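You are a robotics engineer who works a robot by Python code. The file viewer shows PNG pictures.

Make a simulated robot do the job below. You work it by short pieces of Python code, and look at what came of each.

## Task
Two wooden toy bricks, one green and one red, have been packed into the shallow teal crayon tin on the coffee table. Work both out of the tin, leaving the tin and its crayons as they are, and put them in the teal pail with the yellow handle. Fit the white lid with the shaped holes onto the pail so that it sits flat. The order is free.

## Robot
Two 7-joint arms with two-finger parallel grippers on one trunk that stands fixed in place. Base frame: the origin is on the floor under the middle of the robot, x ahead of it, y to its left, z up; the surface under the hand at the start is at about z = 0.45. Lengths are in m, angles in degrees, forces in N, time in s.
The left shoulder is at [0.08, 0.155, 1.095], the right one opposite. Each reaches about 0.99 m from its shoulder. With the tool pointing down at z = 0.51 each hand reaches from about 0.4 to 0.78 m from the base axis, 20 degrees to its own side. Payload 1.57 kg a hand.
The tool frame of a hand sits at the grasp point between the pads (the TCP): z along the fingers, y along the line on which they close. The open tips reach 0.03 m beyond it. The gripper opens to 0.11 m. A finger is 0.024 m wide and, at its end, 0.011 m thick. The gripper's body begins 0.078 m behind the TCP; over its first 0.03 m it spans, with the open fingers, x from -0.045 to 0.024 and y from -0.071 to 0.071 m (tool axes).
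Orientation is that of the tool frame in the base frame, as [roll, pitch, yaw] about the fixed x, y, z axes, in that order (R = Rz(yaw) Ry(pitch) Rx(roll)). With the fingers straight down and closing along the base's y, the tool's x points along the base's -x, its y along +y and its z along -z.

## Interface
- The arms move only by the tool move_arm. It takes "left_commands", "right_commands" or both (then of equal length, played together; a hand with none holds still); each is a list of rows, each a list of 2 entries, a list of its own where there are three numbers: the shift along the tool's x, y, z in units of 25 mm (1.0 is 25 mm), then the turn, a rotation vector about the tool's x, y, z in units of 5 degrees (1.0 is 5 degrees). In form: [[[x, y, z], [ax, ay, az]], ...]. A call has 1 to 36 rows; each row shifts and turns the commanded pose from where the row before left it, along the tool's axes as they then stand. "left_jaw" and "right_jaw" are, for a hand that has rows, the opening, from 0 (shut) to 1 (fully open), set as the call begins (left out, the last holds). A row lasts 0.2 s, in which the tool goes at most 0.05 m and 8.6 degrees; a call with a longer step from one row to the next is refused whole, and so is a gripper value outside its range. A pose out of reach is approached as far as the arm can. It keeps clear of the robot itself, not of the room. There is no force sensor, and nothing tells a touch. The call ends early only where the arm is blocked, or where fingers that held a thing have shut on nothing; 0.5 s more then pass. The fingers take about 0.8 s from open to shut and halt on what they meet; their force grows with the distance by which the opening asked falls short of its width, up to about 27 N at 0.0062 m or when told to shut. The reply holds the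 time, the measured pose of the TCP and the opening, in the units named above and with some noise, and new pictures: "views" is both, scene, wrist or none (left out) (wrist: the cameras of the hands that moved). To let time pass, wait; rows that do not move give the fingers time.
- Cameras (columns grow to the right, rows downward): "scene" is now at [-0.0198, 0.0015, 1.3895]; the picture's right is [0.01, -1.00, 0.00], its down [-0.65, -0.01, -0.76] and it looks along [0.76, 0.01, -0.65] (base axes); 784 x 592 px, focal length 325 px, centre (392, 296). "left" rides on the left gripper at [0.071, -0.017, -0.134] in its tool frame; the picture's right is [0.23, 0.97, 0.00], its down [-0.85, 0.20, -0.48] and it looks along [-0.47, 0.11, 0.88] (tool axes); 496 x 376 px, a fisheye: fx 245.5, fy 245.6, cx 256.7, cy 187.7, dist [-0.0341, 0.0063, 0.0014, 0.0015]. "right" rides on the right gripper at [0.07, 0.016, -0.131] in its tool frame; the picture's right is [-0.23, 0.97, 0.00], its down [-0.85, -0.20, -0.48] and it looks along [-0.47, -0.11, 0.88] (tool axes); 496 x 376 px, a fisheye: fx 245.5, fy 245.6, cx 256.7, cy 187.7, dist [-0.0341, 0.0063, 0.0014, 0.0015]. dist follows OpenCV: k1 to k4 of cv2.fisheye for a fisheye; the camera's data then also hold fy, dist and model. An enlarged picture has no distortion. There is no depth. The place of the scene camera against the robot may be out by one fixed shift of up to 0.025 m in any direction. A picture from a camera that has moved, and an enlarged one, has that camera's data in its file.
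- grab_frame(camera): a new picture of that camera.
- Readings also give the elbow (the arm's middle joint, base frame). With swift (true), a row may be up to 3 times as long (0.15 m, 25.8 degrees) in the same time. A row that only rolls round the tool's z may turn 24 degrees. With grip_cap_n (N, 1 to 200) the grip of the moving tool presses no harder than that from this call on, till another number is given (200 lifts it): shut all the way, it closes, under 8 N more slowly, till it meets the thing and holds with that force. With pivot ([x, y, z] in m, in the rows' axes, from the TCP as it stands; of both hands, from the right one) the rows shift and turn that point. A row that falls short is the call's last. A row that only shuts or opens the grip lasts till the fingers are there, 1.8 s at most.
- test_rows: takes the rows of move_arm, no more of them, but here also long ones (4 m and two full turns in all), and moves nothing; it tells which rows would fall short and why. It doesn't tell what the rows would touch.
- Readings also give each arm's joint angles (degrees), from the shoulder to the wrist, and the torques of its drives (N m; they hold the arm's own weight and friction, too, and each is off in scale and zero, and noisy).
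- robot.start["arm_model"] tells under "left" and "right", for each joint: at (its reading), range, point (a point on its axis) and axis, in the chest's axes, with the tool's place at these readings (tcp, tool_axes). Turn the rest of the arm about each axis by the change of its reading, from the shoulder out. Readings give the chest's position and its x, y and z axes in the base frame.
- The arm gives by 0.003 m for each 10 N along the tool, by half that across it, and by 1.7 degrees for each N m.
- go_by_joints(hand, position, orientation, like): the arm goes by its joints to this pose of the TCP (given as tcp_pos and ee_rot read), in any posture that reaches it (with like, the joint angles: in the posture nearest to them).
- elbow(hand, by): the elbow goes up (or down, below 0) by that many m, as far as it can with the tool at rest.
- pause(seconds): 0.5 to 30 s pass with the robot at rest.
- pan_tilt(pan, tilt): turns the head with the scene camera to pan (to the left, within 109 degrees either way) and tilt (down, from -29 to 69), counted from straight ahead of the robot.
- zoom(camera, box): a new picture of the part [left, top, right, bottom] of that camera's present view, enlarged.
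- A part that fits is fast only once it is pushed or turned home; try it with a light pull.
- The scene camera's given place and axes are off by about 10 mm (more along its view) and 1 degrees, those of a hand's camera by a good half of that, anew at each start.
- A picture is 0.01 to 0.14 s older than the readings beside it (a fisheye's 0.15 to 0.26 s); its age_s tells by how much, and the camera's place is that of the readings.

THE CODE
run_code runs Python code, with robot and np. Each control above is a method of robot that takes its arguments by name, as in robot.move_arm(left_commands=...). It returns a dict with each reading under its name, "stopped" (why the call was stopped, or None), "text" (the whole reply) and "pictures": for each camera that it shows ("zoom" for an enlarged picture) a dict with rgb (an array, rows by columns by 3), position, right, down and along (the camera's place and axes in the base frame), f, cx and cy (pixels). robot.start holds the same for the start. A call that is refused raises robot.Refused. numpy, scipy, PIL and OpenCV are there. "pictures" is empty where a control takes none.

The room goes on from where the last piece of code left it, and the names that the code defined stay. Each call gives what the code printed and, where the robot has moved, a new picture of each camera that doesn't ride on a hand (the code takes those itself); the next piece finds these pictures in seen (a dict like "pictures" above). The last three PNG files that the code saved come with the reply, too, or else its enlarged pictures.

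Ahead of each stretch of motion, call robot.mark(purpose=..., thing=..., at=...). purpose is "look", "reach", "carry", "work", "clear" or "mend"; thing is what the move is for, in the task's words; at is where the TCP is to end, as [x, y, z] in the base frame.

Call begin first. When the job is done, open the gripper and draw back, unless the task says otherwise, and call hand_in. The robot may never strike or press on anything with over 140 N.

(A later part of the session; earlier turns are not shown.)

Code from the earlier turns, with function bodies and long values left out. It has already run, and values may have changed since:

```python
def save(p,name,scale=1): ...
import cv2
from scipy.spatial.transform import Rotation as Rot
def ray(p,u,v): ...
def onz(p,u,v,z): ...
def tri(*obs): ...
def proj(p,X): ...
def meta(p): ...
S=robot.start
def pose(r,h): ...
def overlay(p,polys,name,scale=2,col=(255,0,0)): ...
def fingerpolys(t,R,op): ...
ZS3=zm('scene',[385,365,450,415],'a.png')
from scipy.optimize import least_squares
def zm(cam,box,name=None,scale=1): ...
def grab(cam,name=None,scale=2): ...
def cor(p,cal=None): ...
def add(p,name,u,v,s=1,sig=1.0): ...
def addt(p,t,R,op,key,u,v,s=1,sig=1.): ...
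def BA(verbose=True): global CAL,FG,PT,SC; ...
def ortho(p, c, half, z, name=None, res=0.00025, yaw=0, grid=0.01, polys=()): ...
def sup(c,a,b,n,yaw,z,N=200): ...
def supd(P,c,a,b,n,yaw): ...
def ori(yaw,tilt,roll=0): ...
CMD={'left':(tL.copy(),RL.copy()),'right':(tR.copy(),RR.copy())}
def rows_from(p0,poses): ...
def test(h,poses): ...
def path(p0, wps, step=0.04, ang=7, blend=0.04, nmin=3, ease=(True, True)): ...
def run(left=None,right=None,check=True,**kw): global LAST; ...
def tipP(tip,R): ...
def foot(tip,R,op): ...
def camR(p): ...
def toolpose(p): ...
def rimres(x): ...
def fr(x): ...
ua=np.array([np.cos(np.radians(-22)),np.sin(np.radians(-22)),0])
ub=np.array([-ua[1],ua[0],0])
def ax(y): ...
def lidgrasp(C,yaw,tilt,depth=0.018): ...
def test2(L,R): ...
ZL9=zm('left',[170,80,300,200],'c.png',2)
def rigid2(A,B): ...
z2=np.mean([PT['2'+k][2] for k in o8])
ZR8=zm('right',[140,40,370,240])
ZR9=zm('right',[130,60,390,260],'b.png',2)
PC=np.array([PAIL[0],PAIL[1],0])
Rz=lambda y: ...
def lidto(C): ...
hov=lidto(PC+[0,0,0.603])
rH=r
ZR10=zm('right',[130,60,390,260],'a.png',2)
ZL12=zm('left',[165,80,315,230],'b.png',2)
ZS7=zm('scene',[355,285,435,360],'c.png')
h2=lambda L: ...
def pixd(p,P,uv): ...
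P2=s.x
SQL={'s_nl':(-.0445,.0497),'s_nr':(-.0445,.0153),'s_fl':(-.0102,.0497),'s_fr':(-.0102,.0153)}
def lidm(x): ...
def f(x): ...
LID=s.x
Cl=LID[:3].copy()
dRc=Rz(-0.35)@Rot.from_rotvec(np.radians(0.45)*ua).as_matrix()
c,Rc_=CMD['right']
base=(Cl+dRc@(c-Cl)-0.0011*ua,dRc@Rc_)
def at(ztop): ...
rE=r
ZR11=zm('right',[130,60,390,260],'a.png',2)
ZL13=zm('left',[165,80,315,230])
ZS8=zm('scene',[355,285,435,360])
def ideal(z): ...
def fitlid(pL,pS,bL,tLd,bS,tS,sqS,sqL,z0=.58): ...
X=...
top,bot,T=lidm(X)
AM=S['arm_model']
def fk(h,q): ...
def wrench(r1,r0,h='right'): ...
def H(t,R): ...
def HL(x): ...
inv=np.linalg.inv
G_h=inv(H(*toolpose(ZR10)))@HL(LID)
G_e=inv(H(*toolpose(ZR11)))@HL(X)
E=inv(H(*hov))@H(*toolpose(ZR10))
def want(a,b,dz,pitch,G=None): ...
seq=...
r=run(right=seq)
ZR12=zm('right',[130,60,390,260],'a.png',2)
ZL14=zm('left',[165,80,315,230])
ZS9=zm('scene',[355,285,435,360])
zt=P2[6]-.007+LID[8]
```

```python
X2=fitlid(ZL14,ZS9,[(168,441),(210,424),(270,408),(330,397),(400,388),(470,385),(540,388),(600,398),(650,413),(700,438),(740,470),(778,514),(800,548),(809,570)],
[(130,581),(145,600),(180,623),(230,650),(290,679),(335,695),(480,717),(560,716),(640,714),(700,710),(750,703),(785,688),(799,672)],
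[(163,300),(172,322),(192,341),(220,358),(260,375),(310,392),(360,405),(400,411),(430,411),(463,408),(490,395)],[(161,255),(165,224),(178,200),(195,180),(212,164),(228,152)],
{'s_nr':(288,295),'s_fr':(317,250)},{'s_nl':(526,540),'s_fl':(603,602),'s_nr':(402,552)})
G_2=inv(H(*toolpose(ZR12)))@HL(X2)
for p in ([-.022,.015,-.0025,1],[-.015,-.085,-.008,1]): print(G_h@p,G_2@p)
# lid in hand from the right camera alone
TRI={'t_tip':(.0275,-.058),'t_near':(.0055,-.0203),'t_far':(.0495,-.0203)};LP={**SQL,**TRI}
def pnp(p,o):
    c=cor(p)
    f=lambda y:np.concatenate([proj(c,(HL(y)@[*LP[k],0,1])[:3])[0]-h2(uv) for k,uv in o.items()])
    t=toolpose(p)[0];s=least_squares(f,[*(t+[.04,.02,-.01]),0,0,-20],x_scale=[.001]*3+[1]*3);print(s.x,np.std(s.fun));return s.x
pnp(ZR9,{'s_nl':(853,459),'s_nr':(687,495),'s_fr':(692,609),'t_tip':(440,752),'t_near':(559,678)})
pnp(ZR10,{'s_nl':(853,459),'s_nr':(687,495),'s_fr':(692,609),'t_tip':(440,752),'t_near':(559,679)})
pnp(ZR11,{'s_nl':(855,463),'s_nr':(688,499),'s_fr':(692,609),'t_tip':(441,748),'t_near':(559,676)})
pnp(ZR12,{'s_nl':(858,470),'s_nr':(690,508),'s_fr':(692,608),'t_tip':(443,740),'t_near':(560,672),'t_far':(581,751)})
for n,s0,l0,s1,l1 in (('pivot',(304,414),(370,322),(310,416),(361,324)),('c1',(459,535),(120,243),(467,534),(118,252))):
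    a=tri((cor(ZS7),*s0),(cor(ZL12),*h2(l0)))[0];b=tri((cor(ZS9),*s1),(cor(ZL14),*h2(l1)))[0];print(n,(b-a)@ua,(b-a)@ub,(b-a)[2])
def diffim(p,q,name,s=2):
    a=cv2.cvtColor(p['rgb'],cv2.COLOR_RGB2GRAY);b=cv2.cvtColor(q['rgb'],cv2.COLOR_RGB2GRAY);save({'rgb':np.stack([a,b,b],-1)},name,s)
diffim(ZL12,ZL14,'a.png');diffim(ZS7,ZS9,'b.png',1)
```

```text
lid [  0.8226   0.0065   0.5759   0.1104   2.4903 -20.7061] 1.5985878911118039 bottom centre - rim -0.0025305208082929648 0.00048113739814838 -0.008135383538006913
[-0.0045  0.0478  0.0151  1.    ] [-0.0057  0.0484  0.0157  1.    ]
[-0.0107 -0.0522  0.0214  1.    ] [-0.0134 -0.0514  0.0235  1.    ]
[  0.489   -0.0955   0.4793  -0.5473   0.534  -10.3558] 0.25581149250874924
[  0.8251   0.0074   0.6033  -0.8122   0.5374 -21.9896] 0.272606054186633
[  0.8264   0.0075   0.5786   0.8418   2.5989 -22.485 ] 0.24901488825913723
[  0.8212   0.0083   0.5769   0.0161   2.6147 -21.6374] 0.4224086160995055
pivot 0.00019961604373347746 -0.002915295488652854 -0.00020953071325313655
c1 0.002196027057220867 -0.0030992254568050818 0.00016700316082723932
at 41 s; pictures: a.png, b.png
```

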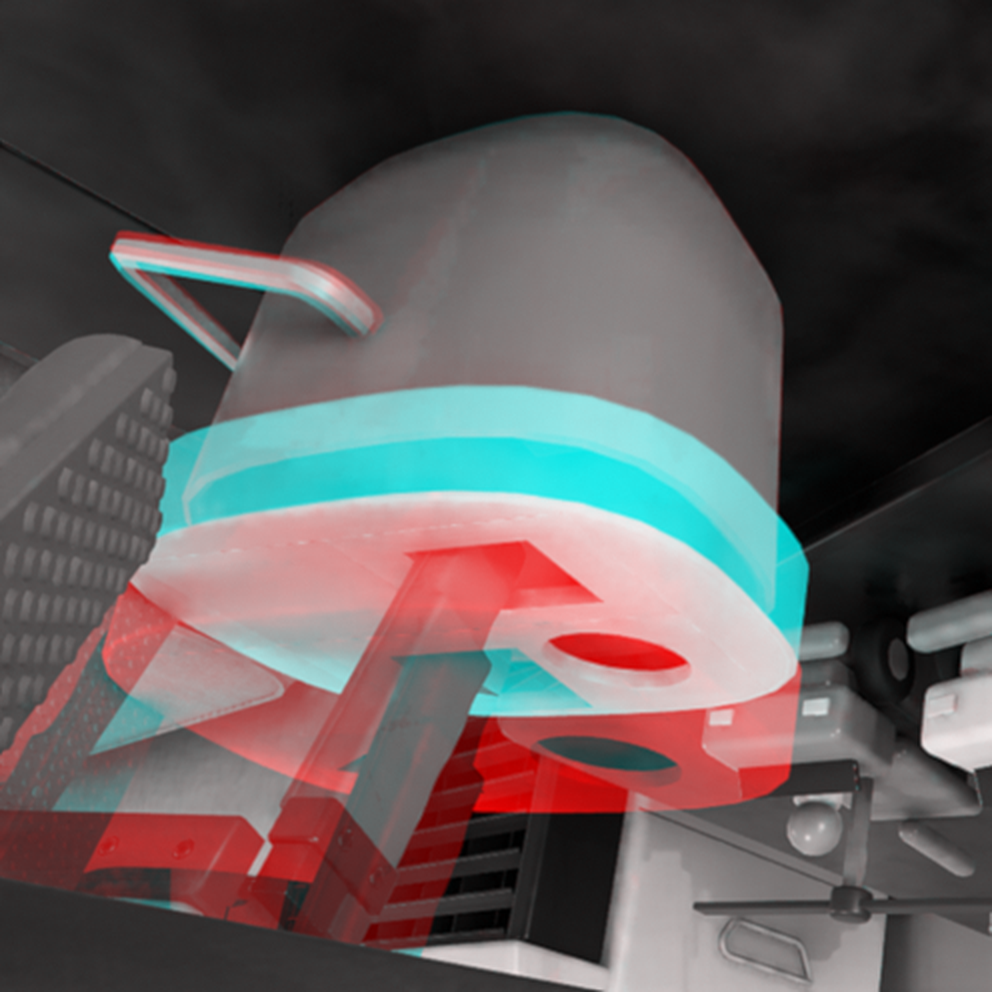

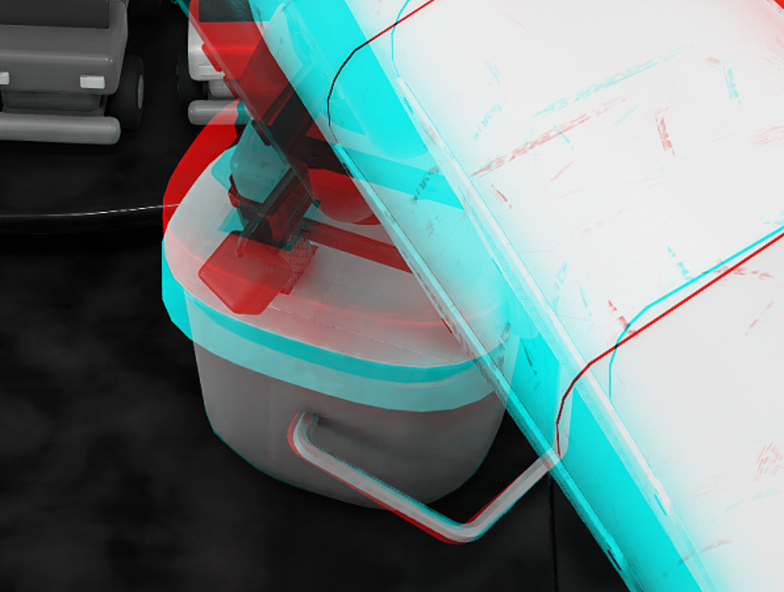

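```python
c,Rc_=CMD['right'];C2=X2[:3].copy()
def rel(da,db,ztop,dp,dy):
    D=Rz(dy)@Rot.from_rotvec(np.radians(dp)*ub).as_matrix()
    return (C2+D@(c-C2)+da*ua+db*ub+[0,0,ztop-C2[2]],D@Rc_)
seq=[rel(.0006*u,-.0007*u,z,-2.0*u,.4*u) for u,z in ((.25,.5745),(.6,.572),(.9,.569),(1,.566),(1,.5635),(1,.5618),(1,.561))]
robot.mark(purpose='work',thing='white lid',at=list(map(float,seq[-1][0])))
r=run(right=seq);print(wrench(r,rH));rS=r
ZR13=zm('right',[130,60,390,260],'a.png',2);print(toolpose(ZR13)[0])
ZL15=zm('left',[165,80,315,230]);ZS10=zm('scene',[355,285,435,360])
def ideal(z,yaw=-20.4): return list(lidm(np.array([P2[0]-.0008,P2[1]-.0003,z,0,0,yaw,*LID[6:]]))[:2])
overlay(cor(ZL15),ideal(.5614),'b.png');overlay(cor(ZS10),ideal(.5614),'c.png',1)
```

```text
rows 7 t 42.4 stopped None
right tcp [ 0.78   -0.0137  0.5702] err mm [-0.9222  0.4087 -0.3737] rot err [-0.2962 -0.0905 -0.1198] open 0.0998 
  q [-25.2, 98.2, -33.0, 49.8, 21.1, 22.6, 34.8] tau [-5.48, -34.58, -5.14, -2.01, 0.2, -0.75, -0.04]
[ 1.1375  0.8169  1.4829  0.0904  0.5985 -0.0052]
[ 0.779  -0.0124  0.5718]
at 42 s; pictures: scene, a.png, b.png, c.png
```

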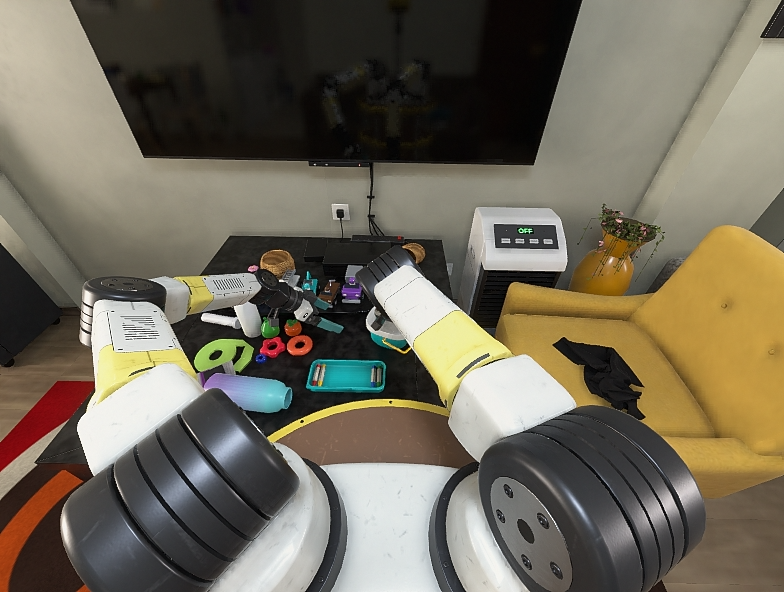

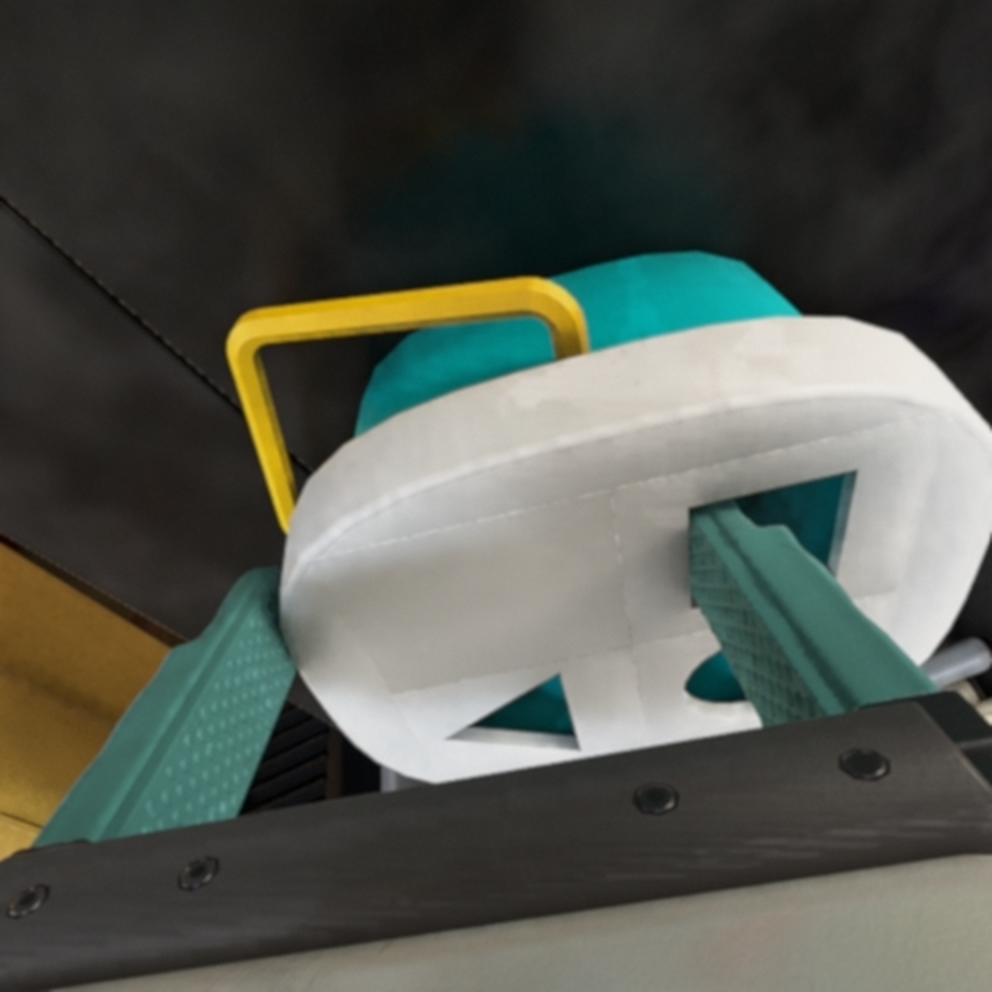

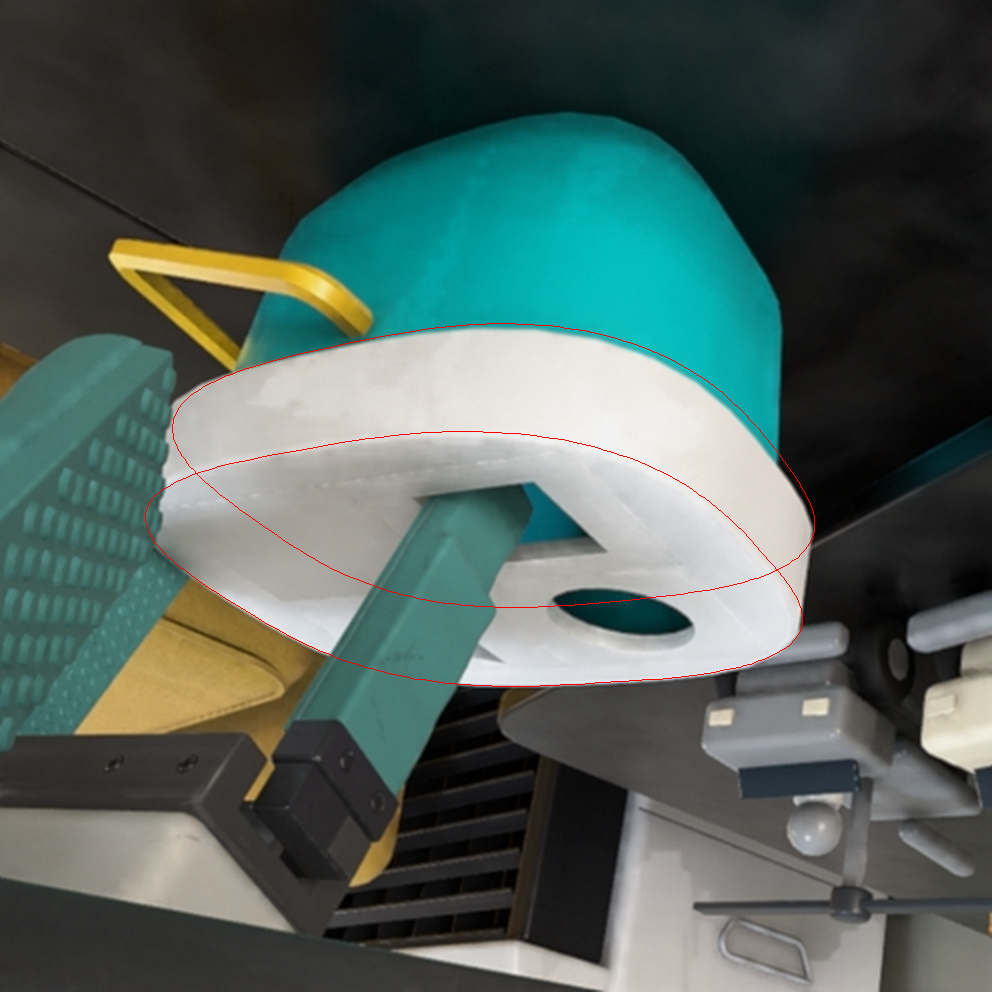

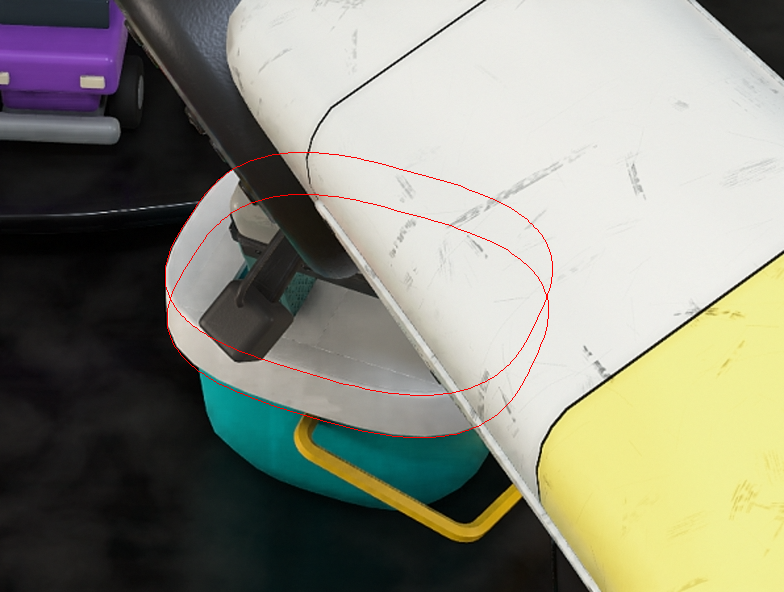

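```python
seat=CMD['right']
seq=[(seat[0]+[0,0,-d],seat[1]) for d in (.0015,.003,.0045,.006,.006)]
robot.mark(purpose='work',thing='white lid',at=list(map(float,seq[-1][0])))
r=run(right=seq);print(wrench(r,rS));rP=r
ZR14=zm('right',[130,60,390,260],'a.png',2);print(toolpose(ZR14)[0])
ZL16=zm('left',[165,80,315,230]);ZS11=zm('scene',[355,285,435,360])
overlay(cor(ZL16),ideal(.5614),'b.png');diffim(ZL15,ZL16,'c.png')
```

```text
rows 5 t 43.4 stopped None
right tcp [ 0.7803 -0.0135  0.5688] err mm [-0.6222  0.6087  4.2263] rot err [-0.6677 -0.2634  0.0698] open 0.0998 
  q [-25.4, 98.9, -33.8, 48.8, 21.0, 23.2, 35.6] tau [-5.38, -25.55, -1.26, -1.02, 0.97, -0.5, 0.09]
[-10.7048  -4.8776  19.9643   0.2118  -1.3653   0.4122]
[ 0.7804 -0.0136  0.5703]
at 43 s; pictures: scene, a.png, b.png, c.png
```

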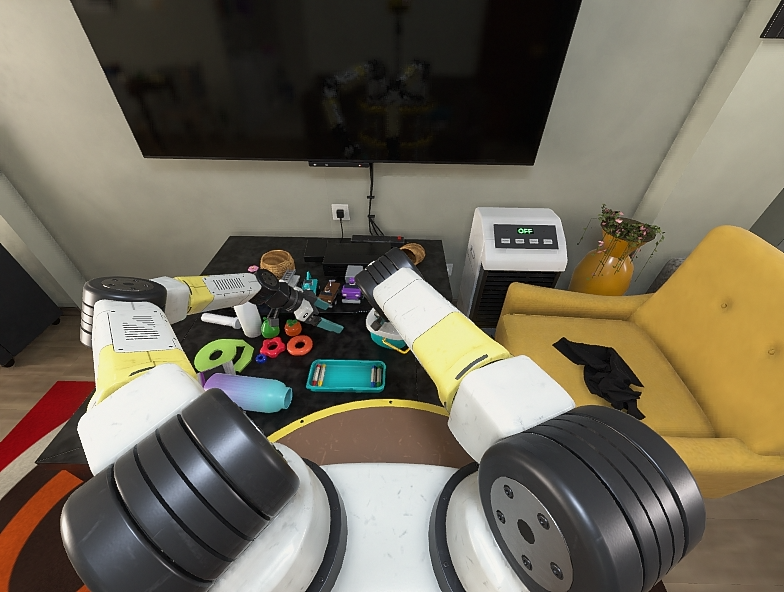

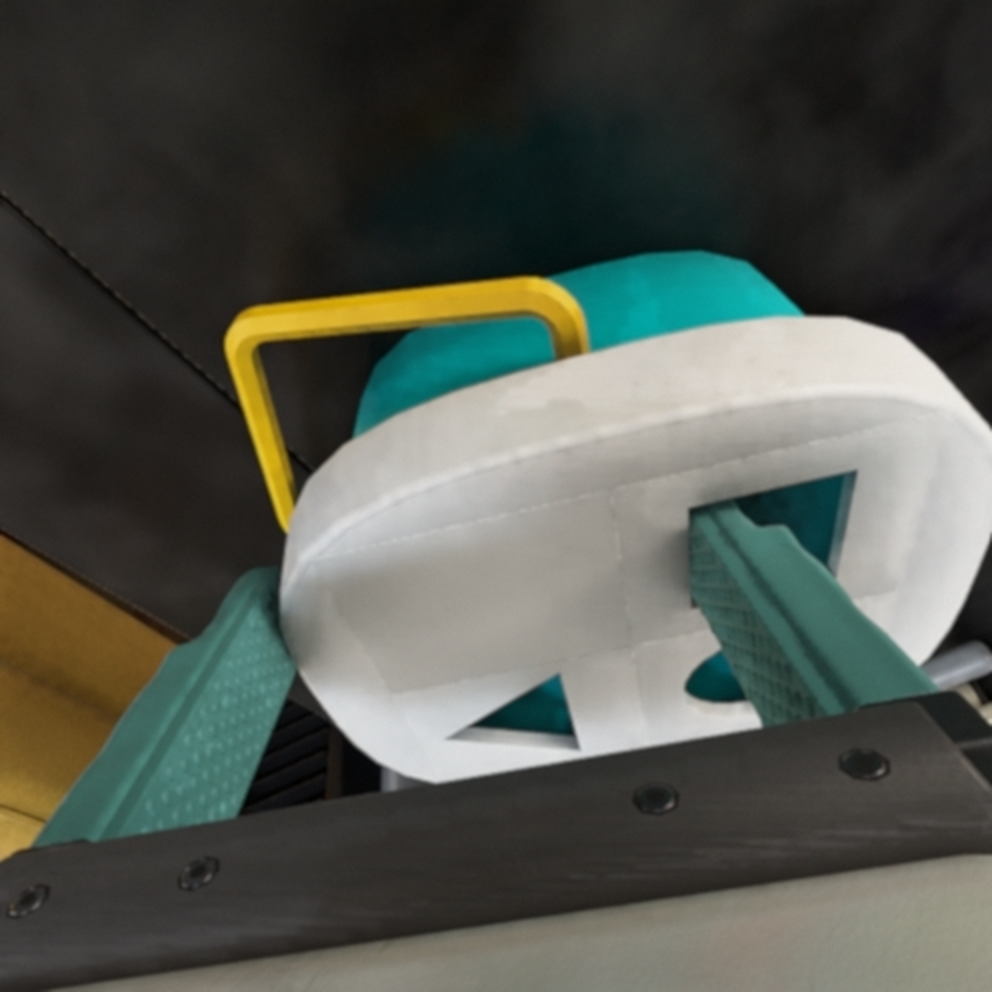

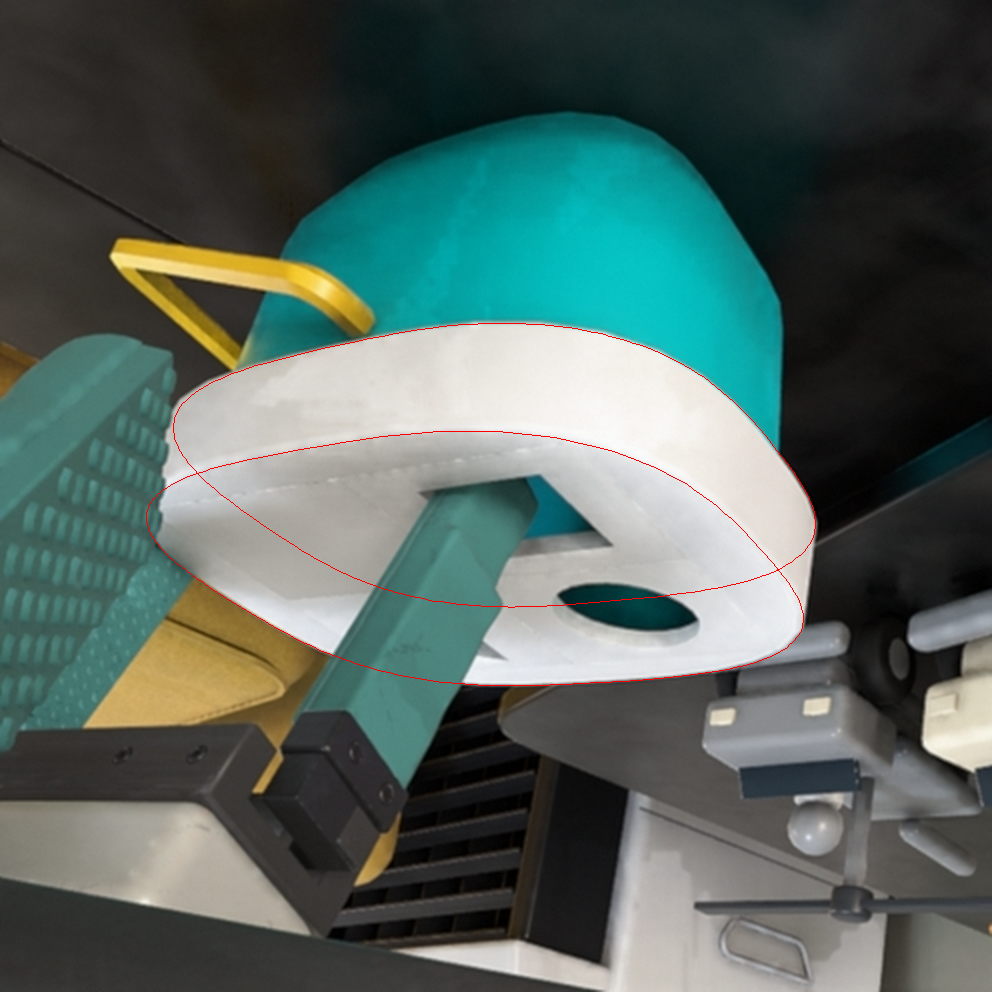

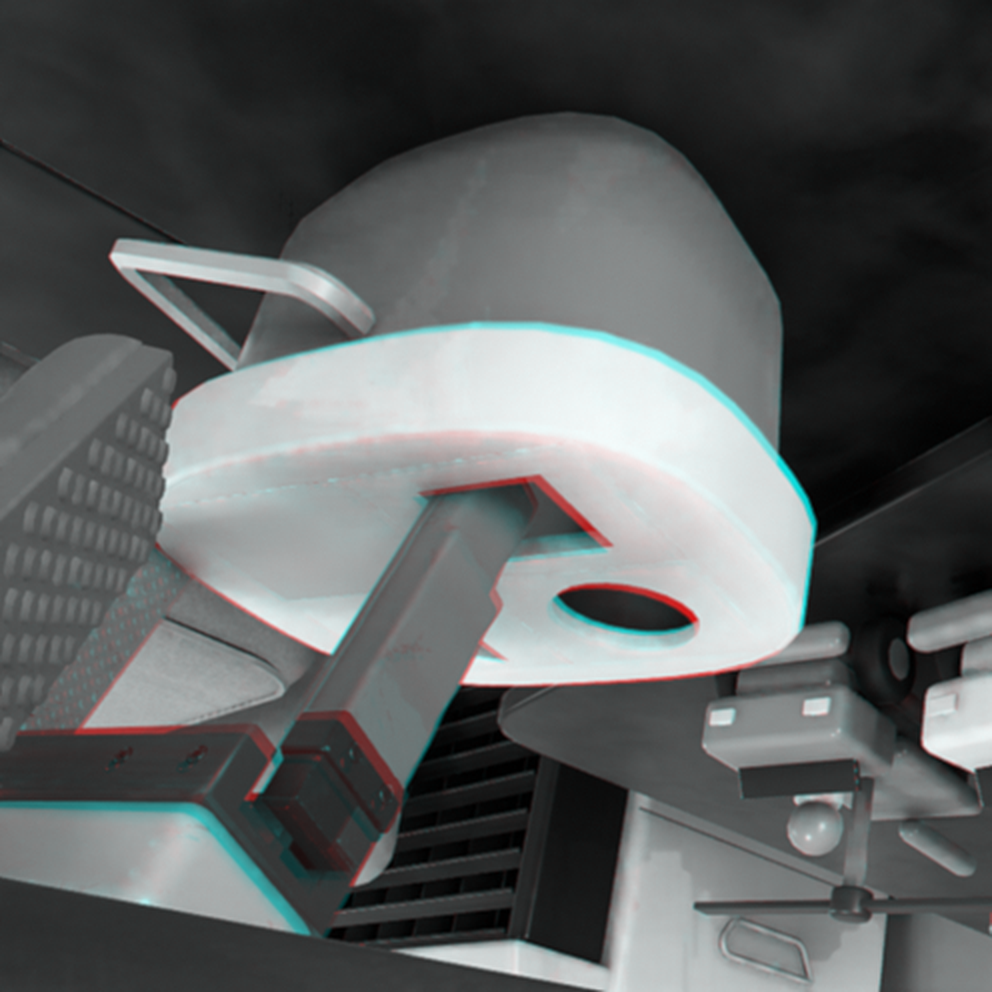

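```python
seq=[(seat[0]+[0,0,d],seat[1]) for d in (-.003,0,.002,.003)]
robot.mark(purpose='work',thing='white lid',at=list(map(float,seq[-1][0])))
r=run(right=seq);print(wrench(r,rS));rU=r
ZR15=zm('right',[130,60,390,260]);print(toolpose(ZR15)[0])
ZL17=zm('left',[165,80,315,230]);ZS12=zm('scene',[355,285,435,360])
diffim(ZR14,ZR15,'a.png');diffim(ZL16,ZL17,'b.png');diffim(ZS11,ZS12,'c.png',1)
```

```text
rows 4 t 44.4 stopped None
right tcp [ 0.7787 -0.0129  0.5711] err mm [-2.2222  1.2087 -2.4737] rot err [ 0.0765  0.0805 -0.011 ] open 0.0998 
  q [-25.2, 97.8, -32.7, 50.2, 21.1, 22.6, 34.6] tau [-5.65, -34.82, -5.76, -2.29, 0.16, -0.67, -0.02]
[-1.8689 -0.6752  0.1695  0.4115 -0.4145  0.2487]
[ 0.7785 -0.0139  0.5739]
at 44 s; pictures: scene, a.png, b.png, c.png
```

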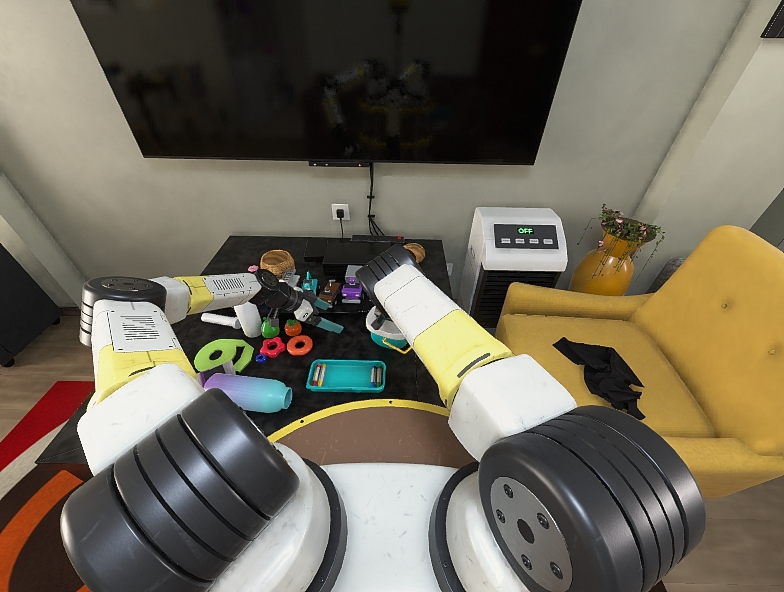

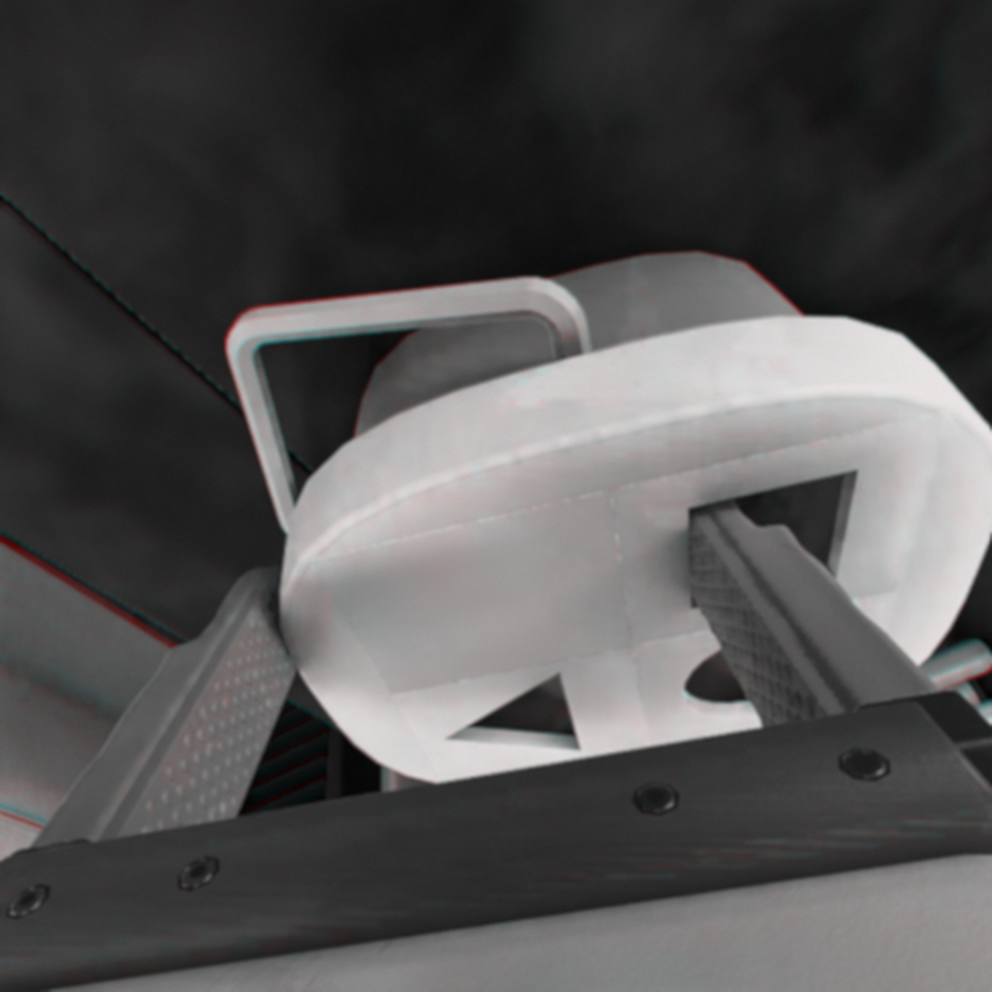

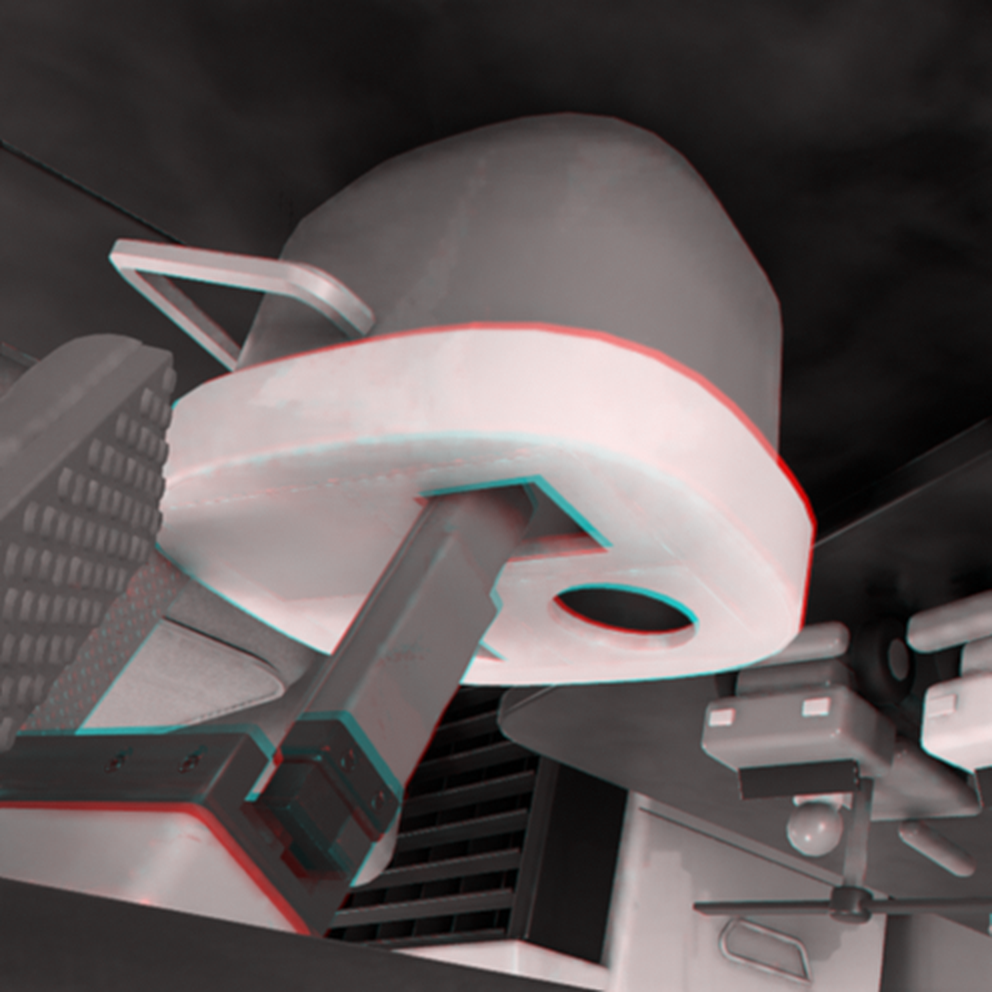

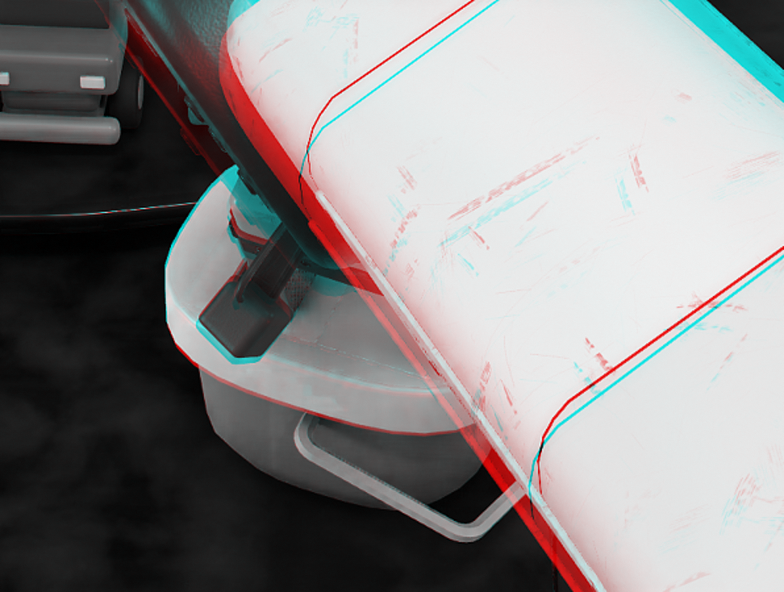

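```python
seq=[(seat[0]+[0,0,d],seat[1]) for d in (.005,.007,.007)]
robot.mark(purpose='work',thing='white lid',at=list(map(float,seq[-1][0])))
r=run(right=seq);print(wrench(r,rS));rU=r
ZR15=zm('right',[130,60,390,260]);print(toolpose(ZR15)[0])
ZL17=zm('left',[165,80,315,230]);ZS12=zm('scene',[355,285,435,360])
diffim(ZR14,ZR15,'a.png');diffim(ZL16,ZL17,'b.png');diffim(ZS11,ZS12,'c.png',1)
# plate thickness and seat height
XP=fitlid(ZL16,ZS11,[(200,386),(260,362),(330,343),(400,329),(470,321),(540,323),(610,334),(660,351),(700,372),(740,405),(780,456),(805,497),(816,525)],
[(160,545),(195,577),(240,606),(290,636),(325,653),(480,685),(560,684),(640,680),(700,675),(750,666),(788,649),(804,626)],
[(168,325),(178,347),(198,366),(260,399),(310,416),(360,429),(400,435),(430,436),(463,433)],[(166,275),(171,247),(185,222),(200,201),(220,180)],
{},{'s_nl':(541,474),'s_fl':(613,546),'s_nr':(418,492)},.561)
A_=onz(cor(ZS3),201,343,.4804);o_,d_=ray(cor(ZS3),202,354);print('plate',A_[2]-(o_+d_*(A_[0]-o_[0])/d_[0])[2])
A_=onz(cor(ZR8),*h2((706,664)),z2);o_,d_=ray(cor(ZR8),*h2((705,650)));print('plate',A_[2]-(o_+d_*(A_[0]-o_[0])/d_[0])[2])
```

```text
rows 3 t 45.1 stopped None
right tcp [ 0.7793 -0.0133  0.5769] err mm [-1.6222  0.8087 -0.6737] rot err [ 0.0003 -0.1045 -0.0109] open 0.0998 
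  q [-25.4, 97.2, -32.6, 50.9, 21.0, 22.5, 34.3] tau [-5.32, -35.19, -5.34, -2.53, 0.14, -0.58, -0.07]
[-3.545  -0.631   0.4279  0.2573 -0.9182  0.1834]
[ 0.7799 -0.0145  0.5772]
lid [  0.8232   0.0051   0.5611  -0.1244  -0.4759 -20.6311] 1.1221578110958563 bottom centre - rim 4.929216188207377e-05 -0.0006586670073488441 -0.02293741594347254
plate 0.005285789170160093
plate 0.005310464980377849
at 45 s; pictures: scene, a.png, b.png, c.png
```

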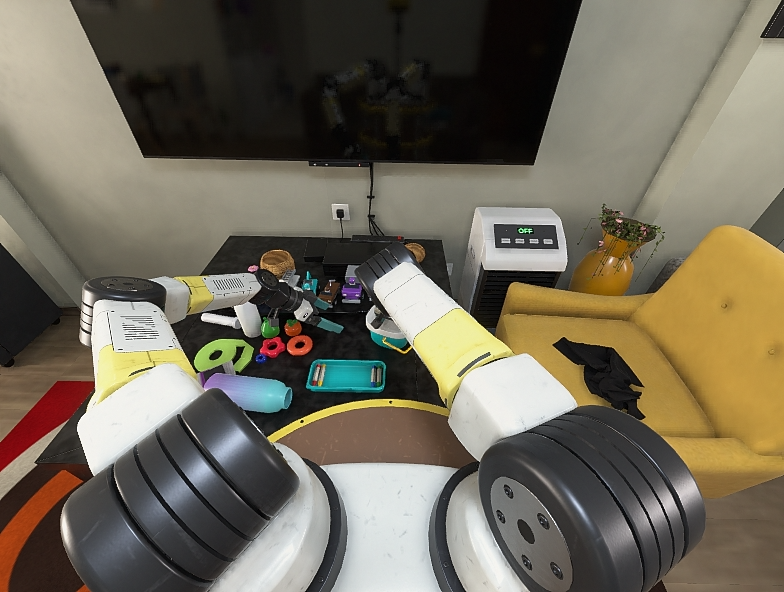

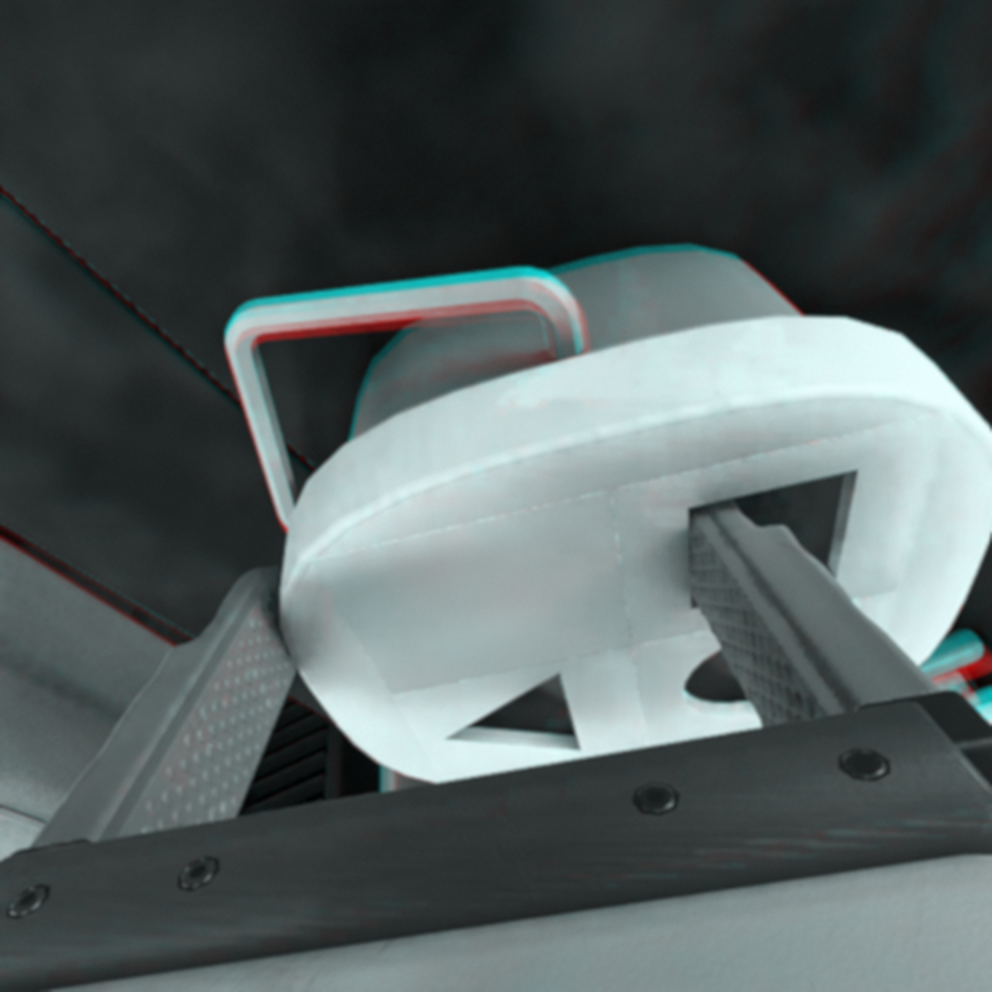

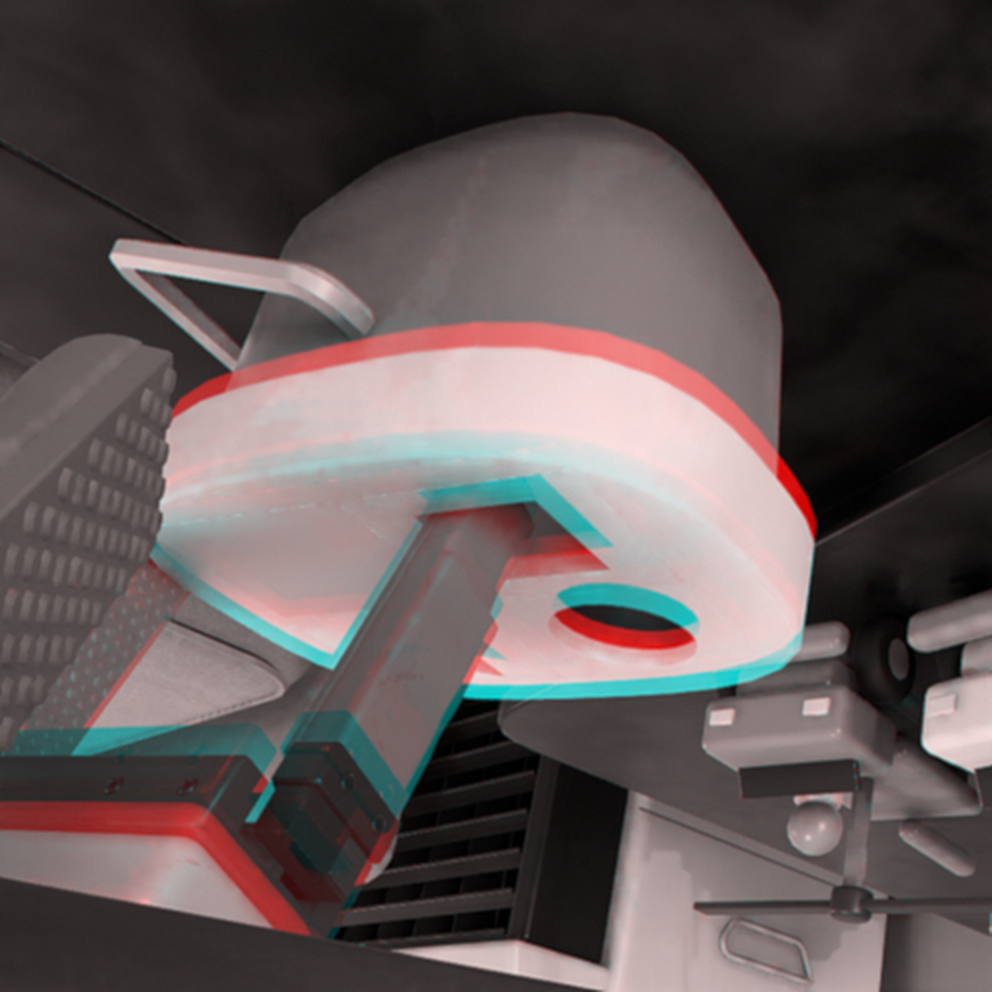

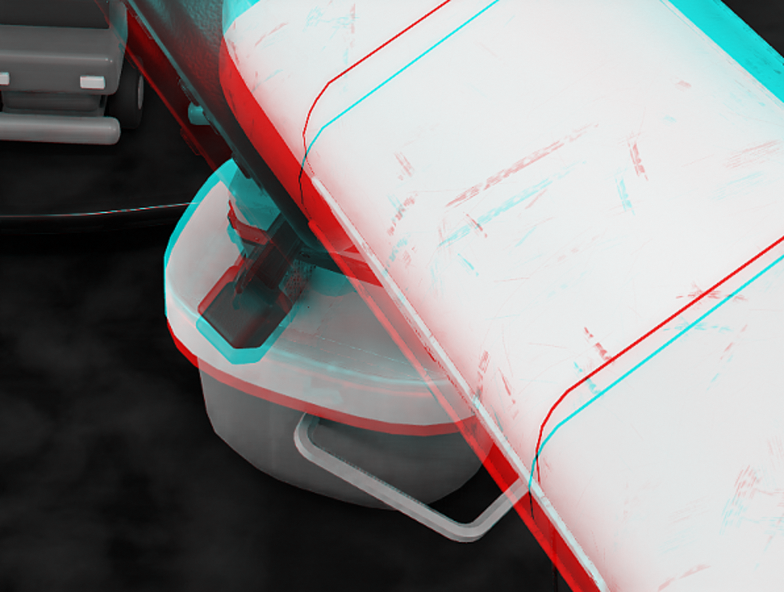

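```python
seq=[(seat[0]+[0,0,d]+a*ua,seat[1]) for d,a in ((.004,.0004),(.001,.0006),(-.002,.0004),(-.005,-.0003),(-.008,-.001),(-.0105,-.0016),(-.012,-.002),(-.012,-.002))]
robot.mark(purpose='work',thing='white lid',at=list(map(float,seq[-1][0])))
r=run(right=seq);print(wrench(r,rS));rP2=r
ZR16=zm('right',[130,60,390,260]);print(toolpose(ZR16)[0])
ZL18=zm('left',[165,80,315,230]);ZS13=zm('scene',[355,285,435,360])
diffim(ZR14,ZR16,'a.png');diffim(ZL16,ZL18,'b.png');diffim(ZS11,ZS13,'c.png',1)
```

```text
rows 8 t 46.8 stopped None
right tcp [ 0.7816 -0.0134  0.5695] err mm [ 2.5322 -0.0405 10.9263] rot err [-0.7715 -0.7603 -0.0955] open 0.0999 
  q [-25.6, 99.2, -34.2, 48.6, 20.8, 22.7, 36.2] tau [-5.09, -18.82, 2.88, 0.26, 1.52, 0.5, 0.04]
[-17.423   -8.0791  33.4293  -0.0358  -3.1051   0.4903]
[ 0.7816 -0.0122  0.5709]
at 47 s; pictures: scene, a.png, b.png, c.png
```

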